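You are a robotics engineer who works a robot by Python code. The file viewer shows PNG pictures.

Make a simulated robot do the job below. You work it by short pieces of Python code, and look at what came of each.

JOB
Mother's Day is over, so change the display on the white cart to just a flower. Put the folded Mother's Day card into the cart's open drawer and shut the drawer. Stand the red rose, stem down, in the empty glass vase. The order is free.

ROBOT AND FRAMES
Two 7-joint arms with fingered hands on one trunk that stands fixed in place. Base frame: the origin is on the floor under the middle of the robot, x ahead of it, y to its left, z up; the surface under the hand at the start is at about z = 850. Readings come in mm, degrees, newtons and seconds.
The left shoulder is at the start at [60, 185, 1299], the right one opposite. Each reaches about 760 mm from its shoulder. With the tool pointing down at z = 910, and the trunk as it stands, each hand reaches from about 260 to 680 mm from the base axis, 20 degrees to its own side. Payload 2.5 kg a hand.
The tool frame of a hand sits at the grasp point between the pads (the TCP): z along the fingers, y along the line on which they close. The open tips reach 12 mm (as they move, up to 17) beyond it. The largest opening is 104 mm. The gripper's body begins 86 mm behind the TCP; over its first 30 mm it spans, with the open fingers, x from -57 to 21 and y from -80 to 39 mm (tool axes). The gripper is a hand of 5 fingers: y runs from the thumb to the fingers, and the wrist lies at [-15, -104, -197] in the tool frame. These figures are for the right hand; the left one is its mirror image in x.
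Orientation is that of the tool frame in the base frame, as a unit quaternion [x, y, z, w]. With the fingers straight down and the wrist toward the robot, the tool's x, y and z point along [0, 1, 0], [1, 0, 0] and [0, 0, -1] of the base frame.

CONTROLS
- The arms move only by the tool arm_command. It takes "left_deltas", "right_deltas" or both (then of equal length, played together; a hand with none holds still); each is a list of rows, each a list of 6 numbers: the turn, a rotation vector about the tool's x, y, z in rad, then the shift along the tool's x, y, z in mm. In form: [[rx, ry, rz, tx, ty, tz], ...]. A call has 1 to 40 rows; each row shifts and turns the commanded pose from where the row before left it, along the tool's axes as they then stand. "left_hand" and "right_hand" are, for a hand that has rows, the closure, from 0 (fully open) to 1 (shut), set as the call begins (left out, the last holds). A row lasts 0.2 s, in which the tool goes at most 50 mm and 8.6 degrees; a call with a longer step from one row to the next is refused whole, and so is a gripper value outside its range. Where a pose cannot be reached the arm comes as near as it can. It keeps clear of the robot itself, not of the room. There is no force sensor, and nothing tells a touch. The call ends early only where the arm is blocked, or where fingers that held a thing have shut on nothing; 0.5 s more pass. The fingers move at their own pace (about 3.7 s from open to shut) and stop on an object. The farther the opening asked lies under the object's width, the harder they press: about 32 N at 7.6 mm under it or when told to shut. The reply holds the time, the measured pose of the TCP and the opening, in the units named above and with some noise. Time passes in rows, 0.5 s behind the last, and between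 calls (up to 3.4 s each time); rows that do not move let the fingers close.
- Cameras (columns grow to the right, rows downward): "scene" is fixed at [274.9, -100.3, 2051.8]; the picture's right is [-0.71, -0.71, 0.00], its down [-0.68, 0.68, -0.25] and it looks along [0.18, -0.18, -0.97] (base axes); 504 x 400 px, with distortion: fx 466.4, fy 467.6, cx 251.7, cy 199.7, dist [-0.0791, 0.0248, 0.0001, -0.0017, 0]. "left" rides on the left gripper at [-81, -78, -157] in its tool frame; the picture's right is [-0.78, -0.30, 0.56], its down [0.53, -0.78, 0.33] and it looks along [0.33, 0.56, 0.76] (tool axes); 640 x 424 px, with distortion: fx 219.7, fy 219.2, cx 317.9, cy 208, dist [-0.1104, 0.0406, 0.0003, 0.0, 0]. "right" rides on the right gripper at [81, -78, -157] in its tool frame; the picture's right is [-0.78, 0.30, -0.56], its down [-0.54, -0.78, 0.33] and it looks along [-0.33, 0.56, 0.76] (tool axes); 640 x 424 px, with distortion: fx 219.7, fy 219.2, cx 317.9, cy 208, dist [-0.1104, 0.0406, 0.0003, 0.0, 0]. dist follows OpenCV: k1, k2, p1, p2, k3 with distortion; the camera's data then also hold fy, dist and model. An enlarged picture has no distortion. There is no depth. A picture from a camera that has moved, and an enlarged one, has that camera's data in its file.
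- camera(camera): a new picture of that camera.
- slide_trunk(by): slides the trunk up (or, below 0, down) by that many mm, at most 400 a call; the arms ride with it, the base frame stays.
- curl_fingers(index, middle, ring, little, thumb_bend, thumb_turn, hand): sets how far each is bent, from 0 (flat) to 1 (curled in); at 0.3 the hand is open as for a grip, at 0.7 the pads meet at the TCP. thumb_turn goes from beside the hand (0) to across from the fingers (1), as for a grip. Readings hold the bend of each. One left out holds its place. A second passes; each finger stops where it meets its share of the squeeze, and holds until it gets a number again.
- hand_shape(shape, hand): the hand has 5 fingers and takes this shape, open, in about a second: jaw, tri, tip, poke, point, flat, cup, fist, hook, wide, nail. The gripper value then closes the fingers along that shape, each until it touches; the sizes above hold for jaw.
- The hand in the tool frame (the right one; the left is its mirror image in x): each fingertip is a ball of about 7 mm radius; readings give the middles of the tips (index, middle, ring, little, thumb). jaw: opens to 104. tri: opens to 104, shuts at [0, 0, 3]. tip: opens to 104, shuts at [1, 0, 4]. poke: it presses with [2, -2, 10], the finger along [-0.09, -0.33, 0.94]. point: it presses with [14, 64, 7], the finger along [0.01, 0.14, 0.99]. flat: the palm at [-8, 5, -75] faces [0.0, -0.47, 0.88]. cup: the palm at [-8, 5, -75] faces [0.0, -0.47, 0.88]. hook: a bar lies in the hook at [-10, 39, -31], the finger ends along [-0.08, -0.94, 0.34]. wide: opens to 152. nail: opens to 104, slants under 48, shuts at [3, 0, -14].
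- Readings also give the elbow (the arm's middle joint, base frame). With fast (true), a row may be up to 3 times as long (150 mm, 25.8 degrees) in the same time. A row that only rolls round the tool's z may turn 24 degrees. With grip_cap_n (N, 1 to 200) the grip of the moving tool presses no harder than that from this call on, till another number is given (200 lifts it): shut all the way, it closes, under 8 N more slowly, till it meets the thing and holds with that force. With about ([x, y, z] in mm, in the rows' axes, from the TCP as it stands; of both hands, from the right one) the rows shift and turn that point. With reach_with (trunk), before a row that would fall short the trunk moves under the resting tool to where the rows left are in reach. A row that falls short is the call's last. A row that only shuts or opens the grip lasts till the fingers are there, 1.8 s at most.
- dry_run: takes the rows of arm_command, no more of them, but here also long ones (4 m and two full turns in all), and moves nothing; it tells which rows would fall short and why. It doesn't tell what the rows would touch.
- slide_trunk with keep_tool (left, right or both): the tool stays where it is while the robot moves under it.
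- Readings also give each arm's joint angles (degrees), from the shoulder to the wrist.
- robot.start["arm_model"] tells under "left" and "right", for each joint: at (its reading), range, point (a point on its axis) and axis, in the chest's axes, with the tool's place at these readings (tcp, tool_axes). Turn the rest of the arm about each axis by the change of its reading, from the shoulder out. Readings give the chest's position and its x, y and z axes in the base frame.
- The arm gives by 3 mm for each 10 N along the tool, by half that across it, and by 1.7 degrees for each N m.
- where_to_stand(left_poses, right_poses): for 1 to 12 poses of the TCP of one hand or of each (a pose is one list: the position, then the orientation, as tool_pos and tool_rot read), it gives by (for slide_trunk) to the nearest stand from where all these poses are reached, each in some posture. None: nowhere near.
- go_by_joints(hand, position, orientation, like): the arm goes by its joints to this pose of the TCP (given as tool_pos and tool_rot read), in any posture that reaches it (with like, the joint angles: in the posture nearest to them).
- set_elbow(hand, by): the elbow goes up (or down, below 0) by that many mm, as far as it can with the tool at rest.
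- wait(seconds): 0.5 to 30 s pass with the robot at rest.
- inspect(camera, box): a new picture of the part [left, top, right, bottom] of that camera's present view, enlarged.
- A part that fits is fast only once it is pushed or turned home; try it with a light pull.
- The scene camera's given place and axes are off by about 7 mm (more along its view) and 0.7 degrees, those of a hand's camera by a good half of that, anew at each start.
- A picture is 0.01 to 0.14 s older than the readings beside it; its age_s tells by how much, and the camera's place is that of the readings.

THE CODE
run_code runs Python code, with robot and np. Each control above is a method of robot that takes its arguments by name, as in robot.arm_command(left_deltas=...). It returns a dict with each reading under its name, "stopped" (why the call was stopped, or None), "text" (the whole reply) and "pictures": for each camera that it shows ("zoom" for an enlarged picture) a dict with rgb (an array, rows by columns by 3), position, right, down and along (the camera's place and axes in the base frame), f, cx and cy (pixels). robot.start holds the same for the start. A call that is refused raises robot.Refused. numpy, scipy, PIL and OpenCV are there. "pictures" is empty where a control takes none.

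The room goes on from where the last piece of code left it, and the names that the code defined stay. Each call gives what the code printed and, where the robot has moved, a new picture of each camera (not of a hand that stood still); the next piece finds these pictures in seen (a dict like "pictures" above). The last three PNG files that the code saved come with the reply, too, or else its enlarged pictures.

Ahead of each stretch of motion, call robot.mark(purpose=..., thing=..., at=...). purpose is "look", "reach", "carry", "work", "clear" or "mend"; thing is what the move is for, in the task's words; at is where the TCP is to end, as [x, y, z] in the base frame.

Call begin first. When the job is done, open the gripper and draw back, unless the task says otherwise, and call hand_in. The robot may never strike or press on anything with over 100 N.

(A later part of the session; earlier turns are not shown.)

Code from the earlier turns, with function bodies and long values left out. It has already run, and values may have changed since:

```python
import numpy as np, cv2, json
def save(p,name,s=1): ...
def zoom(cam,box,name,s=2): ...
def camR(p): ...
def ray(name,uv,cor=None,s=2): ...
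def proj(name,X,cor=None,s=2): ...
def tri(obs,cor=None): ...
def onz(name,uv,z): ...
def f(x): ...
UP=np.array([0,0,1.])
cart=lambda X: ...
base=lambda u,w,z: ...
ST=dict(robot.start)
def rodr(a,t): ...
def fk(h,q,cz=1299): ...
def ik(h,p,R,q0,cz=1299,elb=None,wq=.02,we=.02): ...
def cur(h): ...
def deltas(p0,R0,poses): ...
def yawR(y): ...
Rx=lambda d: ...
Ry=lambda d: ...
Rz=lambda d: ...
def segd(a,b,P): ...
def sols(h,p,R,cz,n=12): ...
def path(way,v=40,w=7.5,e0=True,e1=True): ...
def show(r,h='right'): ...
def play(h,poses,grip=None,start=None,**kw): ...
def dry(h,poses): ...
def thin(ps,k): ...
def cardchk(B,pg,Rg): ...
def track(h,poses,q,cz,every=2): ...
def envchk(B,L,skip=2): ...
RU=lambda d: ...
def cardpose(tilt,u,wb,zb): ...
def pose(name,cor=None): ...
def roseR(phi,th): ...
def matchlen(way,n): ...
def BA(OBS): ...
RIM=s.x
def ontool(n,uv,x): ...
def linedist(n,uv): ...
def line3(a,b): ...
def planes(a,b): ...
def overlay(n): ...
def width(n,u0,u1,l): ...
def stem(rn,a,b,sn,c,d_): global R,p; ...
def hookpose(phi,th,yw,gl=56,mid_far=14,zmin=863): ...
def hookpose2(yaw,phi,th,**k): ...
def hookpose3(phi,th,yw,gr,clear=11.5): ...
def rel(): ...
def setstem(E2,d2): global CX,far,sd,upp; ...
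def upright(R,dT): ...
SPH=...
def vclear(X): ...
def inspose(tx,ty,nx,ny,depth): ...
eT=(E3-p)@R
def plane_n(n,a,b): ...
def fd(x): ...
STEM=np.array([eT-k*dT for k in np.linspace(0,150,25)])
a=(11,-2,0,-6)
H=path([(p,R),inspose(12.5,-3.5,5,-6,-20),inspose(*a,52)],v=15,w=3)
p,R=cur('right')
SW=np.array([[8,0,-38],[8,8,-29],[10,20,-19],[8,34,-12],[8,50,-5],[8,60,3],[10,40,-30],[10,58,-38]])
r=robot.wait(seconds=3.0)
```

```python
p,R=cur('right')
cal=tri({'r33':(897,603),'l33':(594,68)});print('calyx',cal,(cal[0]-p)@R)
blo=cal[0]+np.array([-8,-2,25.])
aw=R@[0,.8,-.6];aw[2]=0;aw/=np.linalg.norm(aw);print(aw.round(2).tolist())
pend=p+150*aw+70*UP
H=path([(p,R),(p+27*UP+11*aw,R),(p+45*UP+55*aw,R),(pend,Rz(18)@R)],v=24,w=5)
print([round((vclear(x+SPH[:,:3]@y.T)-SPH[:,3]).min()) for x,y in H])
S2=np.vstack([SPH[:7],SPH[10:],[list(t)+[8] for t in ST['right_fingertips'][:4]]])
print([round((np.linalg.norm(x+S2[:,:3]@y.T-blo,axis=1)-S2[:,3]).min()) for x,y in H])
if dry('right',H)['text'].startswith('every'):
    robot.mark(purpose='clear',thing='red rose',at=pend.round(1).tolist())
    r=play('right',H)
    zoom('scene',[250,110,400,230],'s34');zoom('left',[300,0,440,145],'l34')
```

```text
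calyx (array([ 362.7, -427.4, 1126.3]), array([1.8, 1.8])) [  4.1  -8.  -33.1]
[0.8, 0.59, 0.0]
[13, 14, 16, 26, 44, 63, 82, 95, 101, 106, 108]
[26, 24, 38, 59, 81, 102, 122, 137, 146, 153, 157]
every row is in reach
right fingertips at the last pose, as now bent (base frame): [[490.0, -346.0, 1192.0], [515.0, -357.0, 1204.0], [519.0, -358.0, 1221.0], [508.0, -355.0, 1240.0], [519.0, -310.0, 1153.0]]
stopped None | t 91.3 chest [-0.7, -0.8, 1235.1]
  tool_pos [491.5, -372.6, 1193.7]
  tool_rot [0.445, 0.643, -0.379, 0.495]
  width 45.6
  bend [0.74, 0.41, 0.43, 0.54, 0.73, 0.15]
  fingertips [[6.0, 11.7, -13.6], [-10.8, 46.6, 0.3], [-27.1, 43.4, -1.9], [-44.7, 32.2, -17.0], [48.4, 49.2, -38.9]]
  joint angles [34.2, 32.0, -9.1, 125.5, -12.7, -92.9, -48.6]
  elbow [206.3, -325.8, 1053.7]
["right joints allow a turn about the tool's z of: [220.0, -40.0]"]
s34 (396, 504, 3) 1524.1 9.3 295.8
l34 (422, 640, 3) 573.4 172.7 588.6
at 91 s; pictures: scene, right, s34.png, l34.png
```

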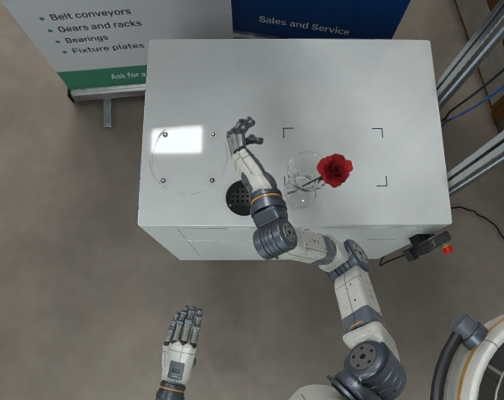

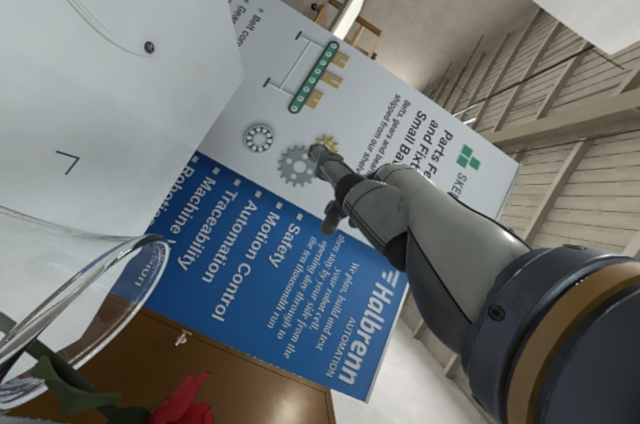

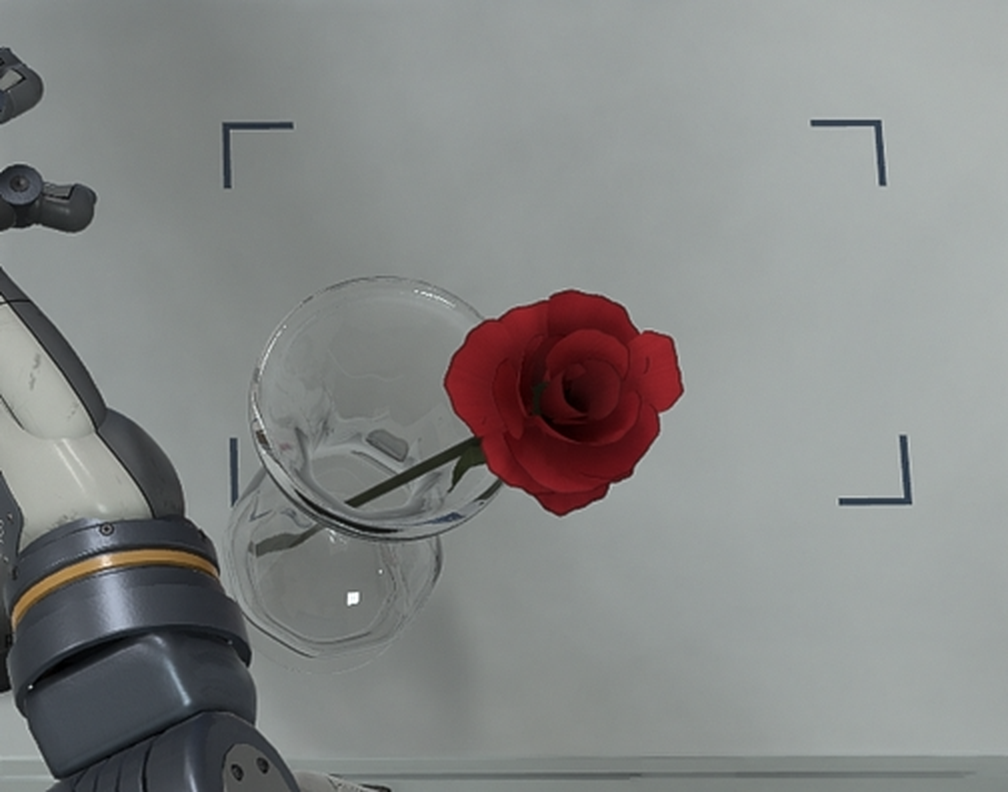

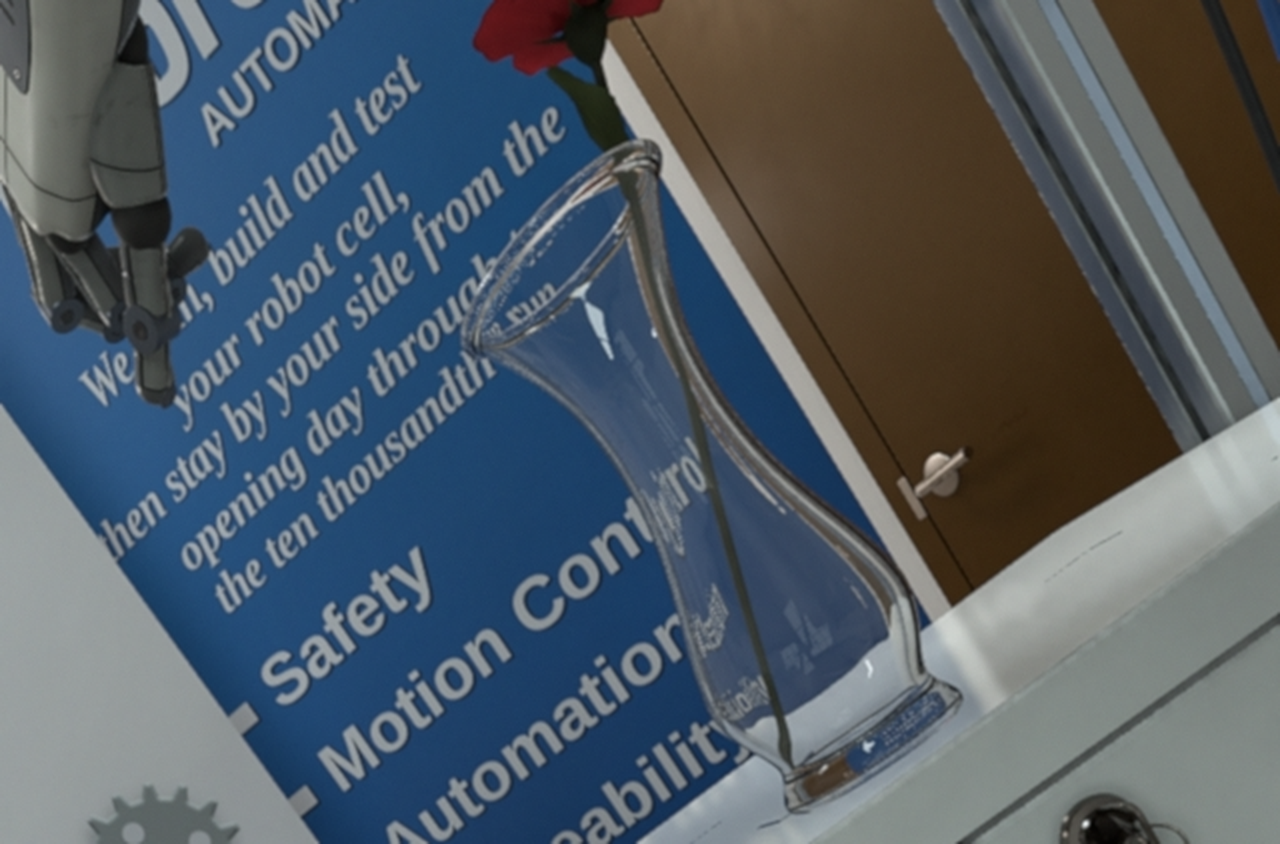

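```python
p,R=cur('right')
print(p,R)
tgt=p+np.array([30,90,70.])
poses=path([(p,R),(tgt,R)]) 
print(len(poses))
print(dry('right',poses))
r=robot.camera(camera='scene')
from PIL import Image
Image.fromarray(r['pictures']['scene']['rgb']).resize((1008,800)).save('s_now.png')
r=robot.camera(camera='right')
Image.fromarray(r['pictures']['right']['rgb']).save('r_now.png')
```

```text
[ 491.5 -372.6 1193.7] [[-0.1  0.9  0.3]
 [ 0.2  0.3 -0.9]
 [-1.  -0.  -0.2]]
6
every row is in reach
right fingertips at the last pose, as now bent (base frame): [[527.0, -263.0, 1260.0], [567.0, -268.0, 1272.0], [564.0, -270.0, 1288.0], [550.0, -264.0, 1308.0], [549.0, -220.0, 1222.0]]
{'stopped': None, 'text': 'every row is in reach\nright fingertips at the last pose, as now bent (base frame): [[527.0, -263.0, 1260.0], [567.0, -268.0, 1272.0], [564.0, -270.0, 1288.0], [550.0, -264.0, 1308.0], [549.0, -220.0, 1222.0]]', 'every row is in reach': '', 'right fingertips at the last pose, as now bent (base frame)': [[527.0, -263.0, 1260.0], [567.0, -268.0, 1272.0], [564.0, -270.0, 1288.0], [550.0, -264.0, 1308.0], [549.0, -220.0, 1222.0]], 'pictures': {}}
at 91 s; pictures: scene, s_now.png, r_now.png
```

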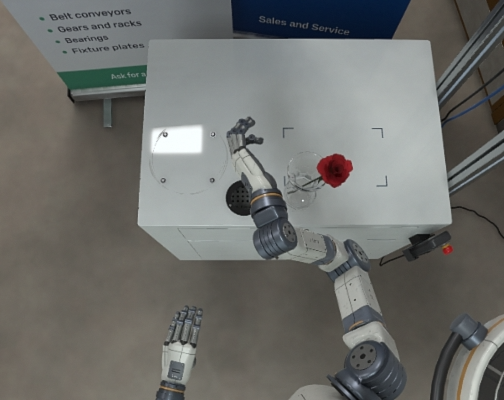

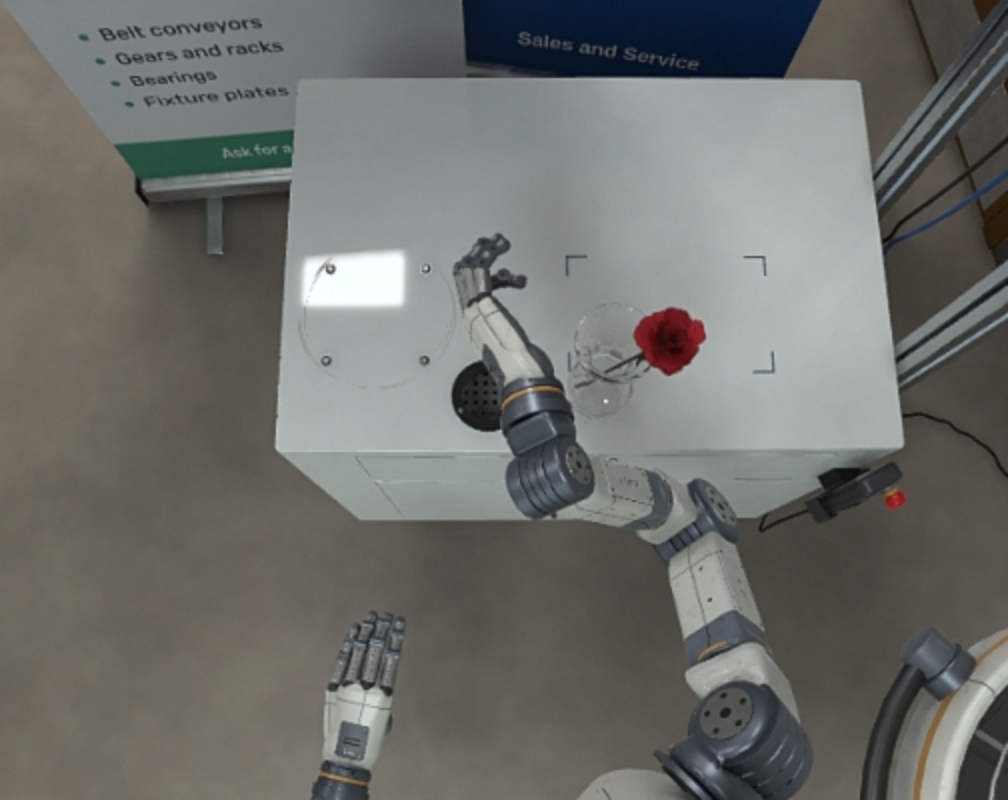

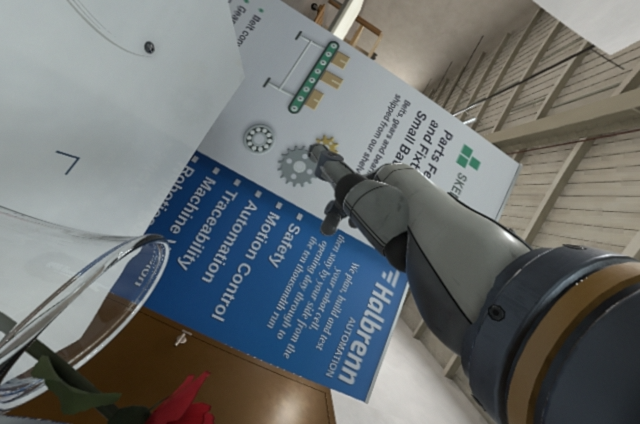

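```python
p,R=cur('right')
tgt=p+np.array([25,120,65.])
poses=path([(p,R),(tgt,R)],v=30)
d=dry('right',poses)
if d['text'].startswith('every'):
    robot.mark(purpose='clear',thing='red rose',at=[float(x) for x in tgt])
    r=play('right',poses,grip=0)
    print(r['text'])
```

```text
every row is in reach
right fingertips at the last pose, as now bent (base frame): [[522.0, -233.0, 1255.0], [561.0, -238.0, 1266.0], [559.0, -240.0, 1283.0], [545.0, -235.0, 1303.0], [544.0, -190.0, 1217.0]]
stopped None | t 93.4 chest [-0.7, -0.8, 1235.1]
  tool_pos [515.8, -250.9, 1258.8]
  tool_rot [0.444, 0.644, -0.38, 0.494]
  width 40.1
  bend [0.6, 0.53, 0.58, 0.67, 0.73, 0.14]
  fingertips [[7.6, 33.1, -15.6], [-10.3, 35.7, -11.7], [-28.1, 31.6, -15.8], [-45.9, 22.1, -29.9], [49.6, 48.9, -41.6]]
  joint angles [58.1, 14.0, -28.9, 114.2, -26.4, -108.7, -50.1]
  elbow [296.8, -238.2, 1107.9]
["right joints allow a turn about the tool's z of: [160.0, -70.0]"]
clock: 93.4
left_tool_pos: [351.5, 14.2, 862.3]
left_tool_rot: [0.886, 0.263, 0.107, 0.367]
left_width: 101.4
left_shape: jaw
left_bend: [0.31, 0.3, 0.3, 0.31, 0.29, 0.97]
left_fingertips: [[-6.6, 57.6, 2.7], [11.1, 58.7, 4.2], [28.6, 59.9, -0.1], [43.1, 57.3, -18.9], [-0.2, -60.3, 1.3]]
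left_joint angles: [32.4, 53.2, -91.1, 103.4, -119.5, -26.9, 162.1]
left_elbow: [154.2, 390.0, 1083.5]
right_tool_pos: [515.8, -250.9, 1258.8]
right_tool_rot: [0.444, 0.644, -0.38, 0.494]
right_width: 40.1
right_shape: hook
right_bend: [0.6, 0.53, 0.58, 0.67, 0.73, 0.14]
right_fingertips: [[7.6, 33.1, -15.6], [-10.3, 35.7, -11.7], [-28.1, 31.6, -15.8], [-45.9, 22.1, -29.9], [49.6, 48.9, -41.6]]
right_joint angles: [58.1, 14.0, -28.9, 114.2, -26.4, -108.7, -50.1]
right_elbow: [296.8, -238.2, 1107.9]
right joints allow a turn about the tool's z of: [160.0, -70.0]
trunk travel left (down, up): [-629.0, 311.0]
chest position: [-0.7, -0.8, 1235.1]
chest axes: [[1.0, 0.0, 0.0], [0.0, 1.0, 0.0], [0.0, 0.0, 1.0]]
at 93 s; pictures: scene, right
```

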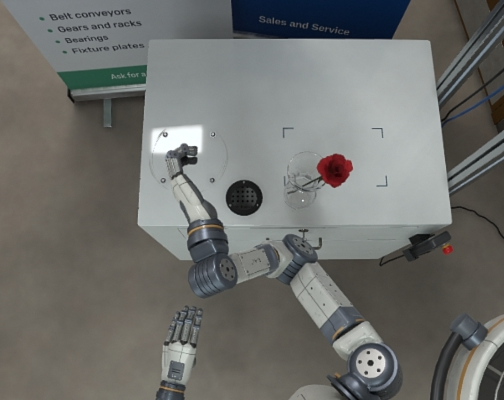

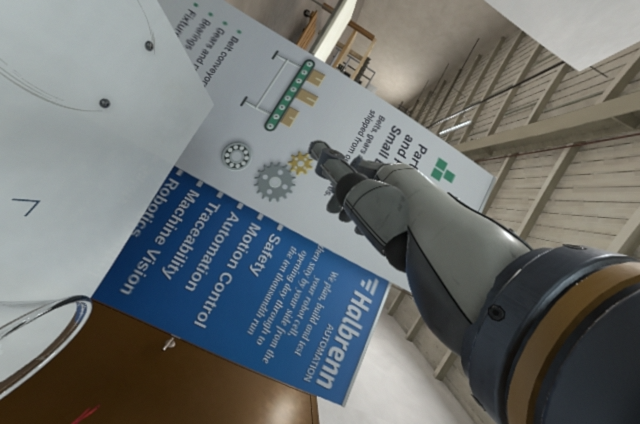

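```python
r=robot.hand_shape(shape='jaw',hand='right');show(r,'right')
a=robot.inspect(camera='scene',box=[265,130,375,220]);Image.fromarray(a['pictures']['zoom']['rgb']).save('s_rose.png')
a=robot.inspect(camera='scene',box=[130,150,460,290]);Image.fromarray(a['pictures']['zoom']['rgb']).save('s_drawer.png')
```

```text
stopped None | t 94.3 chest [-0.7, -0.8, 1235.1]
  tool_pos [515.8, -250.9, 1258.7]
  tool_rot [0.444, 0.644, -0.38, 0.494]
  width 98.4
  bend [0.31, 0.31, 0.3, 0.31, 0.33, 0.94]
  fingertips [[5.4, 56.7, 3.1], [-11.5, 57.0, 4.1], [-28.0, 58.9, -1.2], [-44.4, 56.3, -18.5], [7.9, -52.8, 3.6]]
  joint angles [58.0, 14.0, -28.9, 114.3, -26.4, -108.7, -50.1]
  elbow [293.6, -239.5, 1107.7]
at 94 s; pictures: scene, right, s_rose.png, s_drawer.png
```

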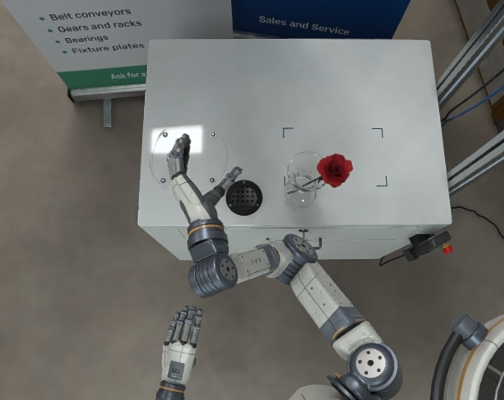

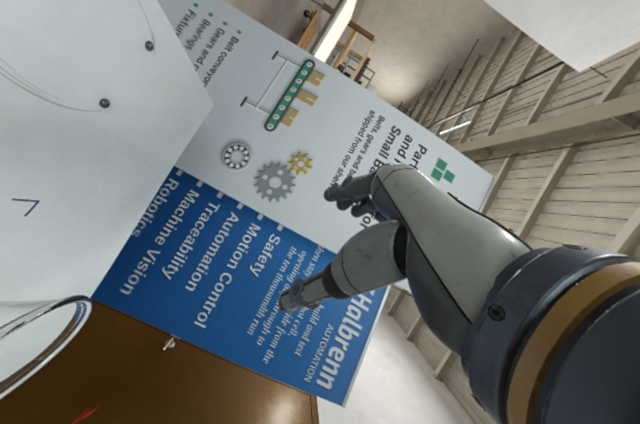

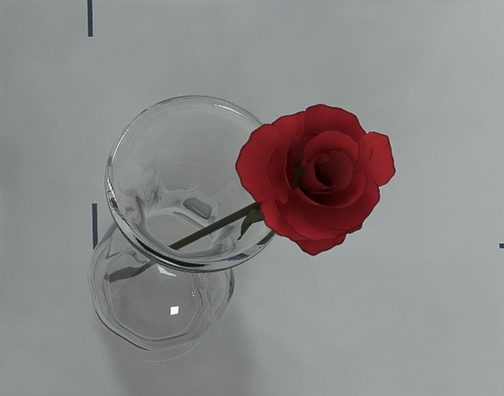

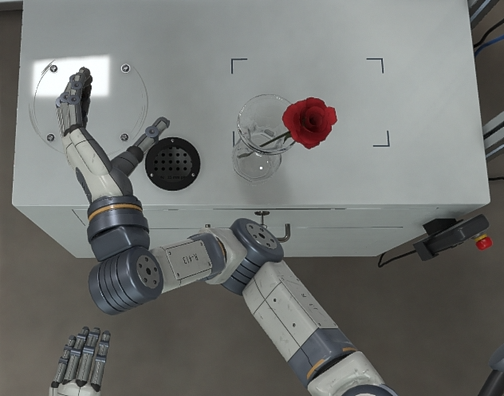

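Request:
hand_in()

```text
Handed in.
```

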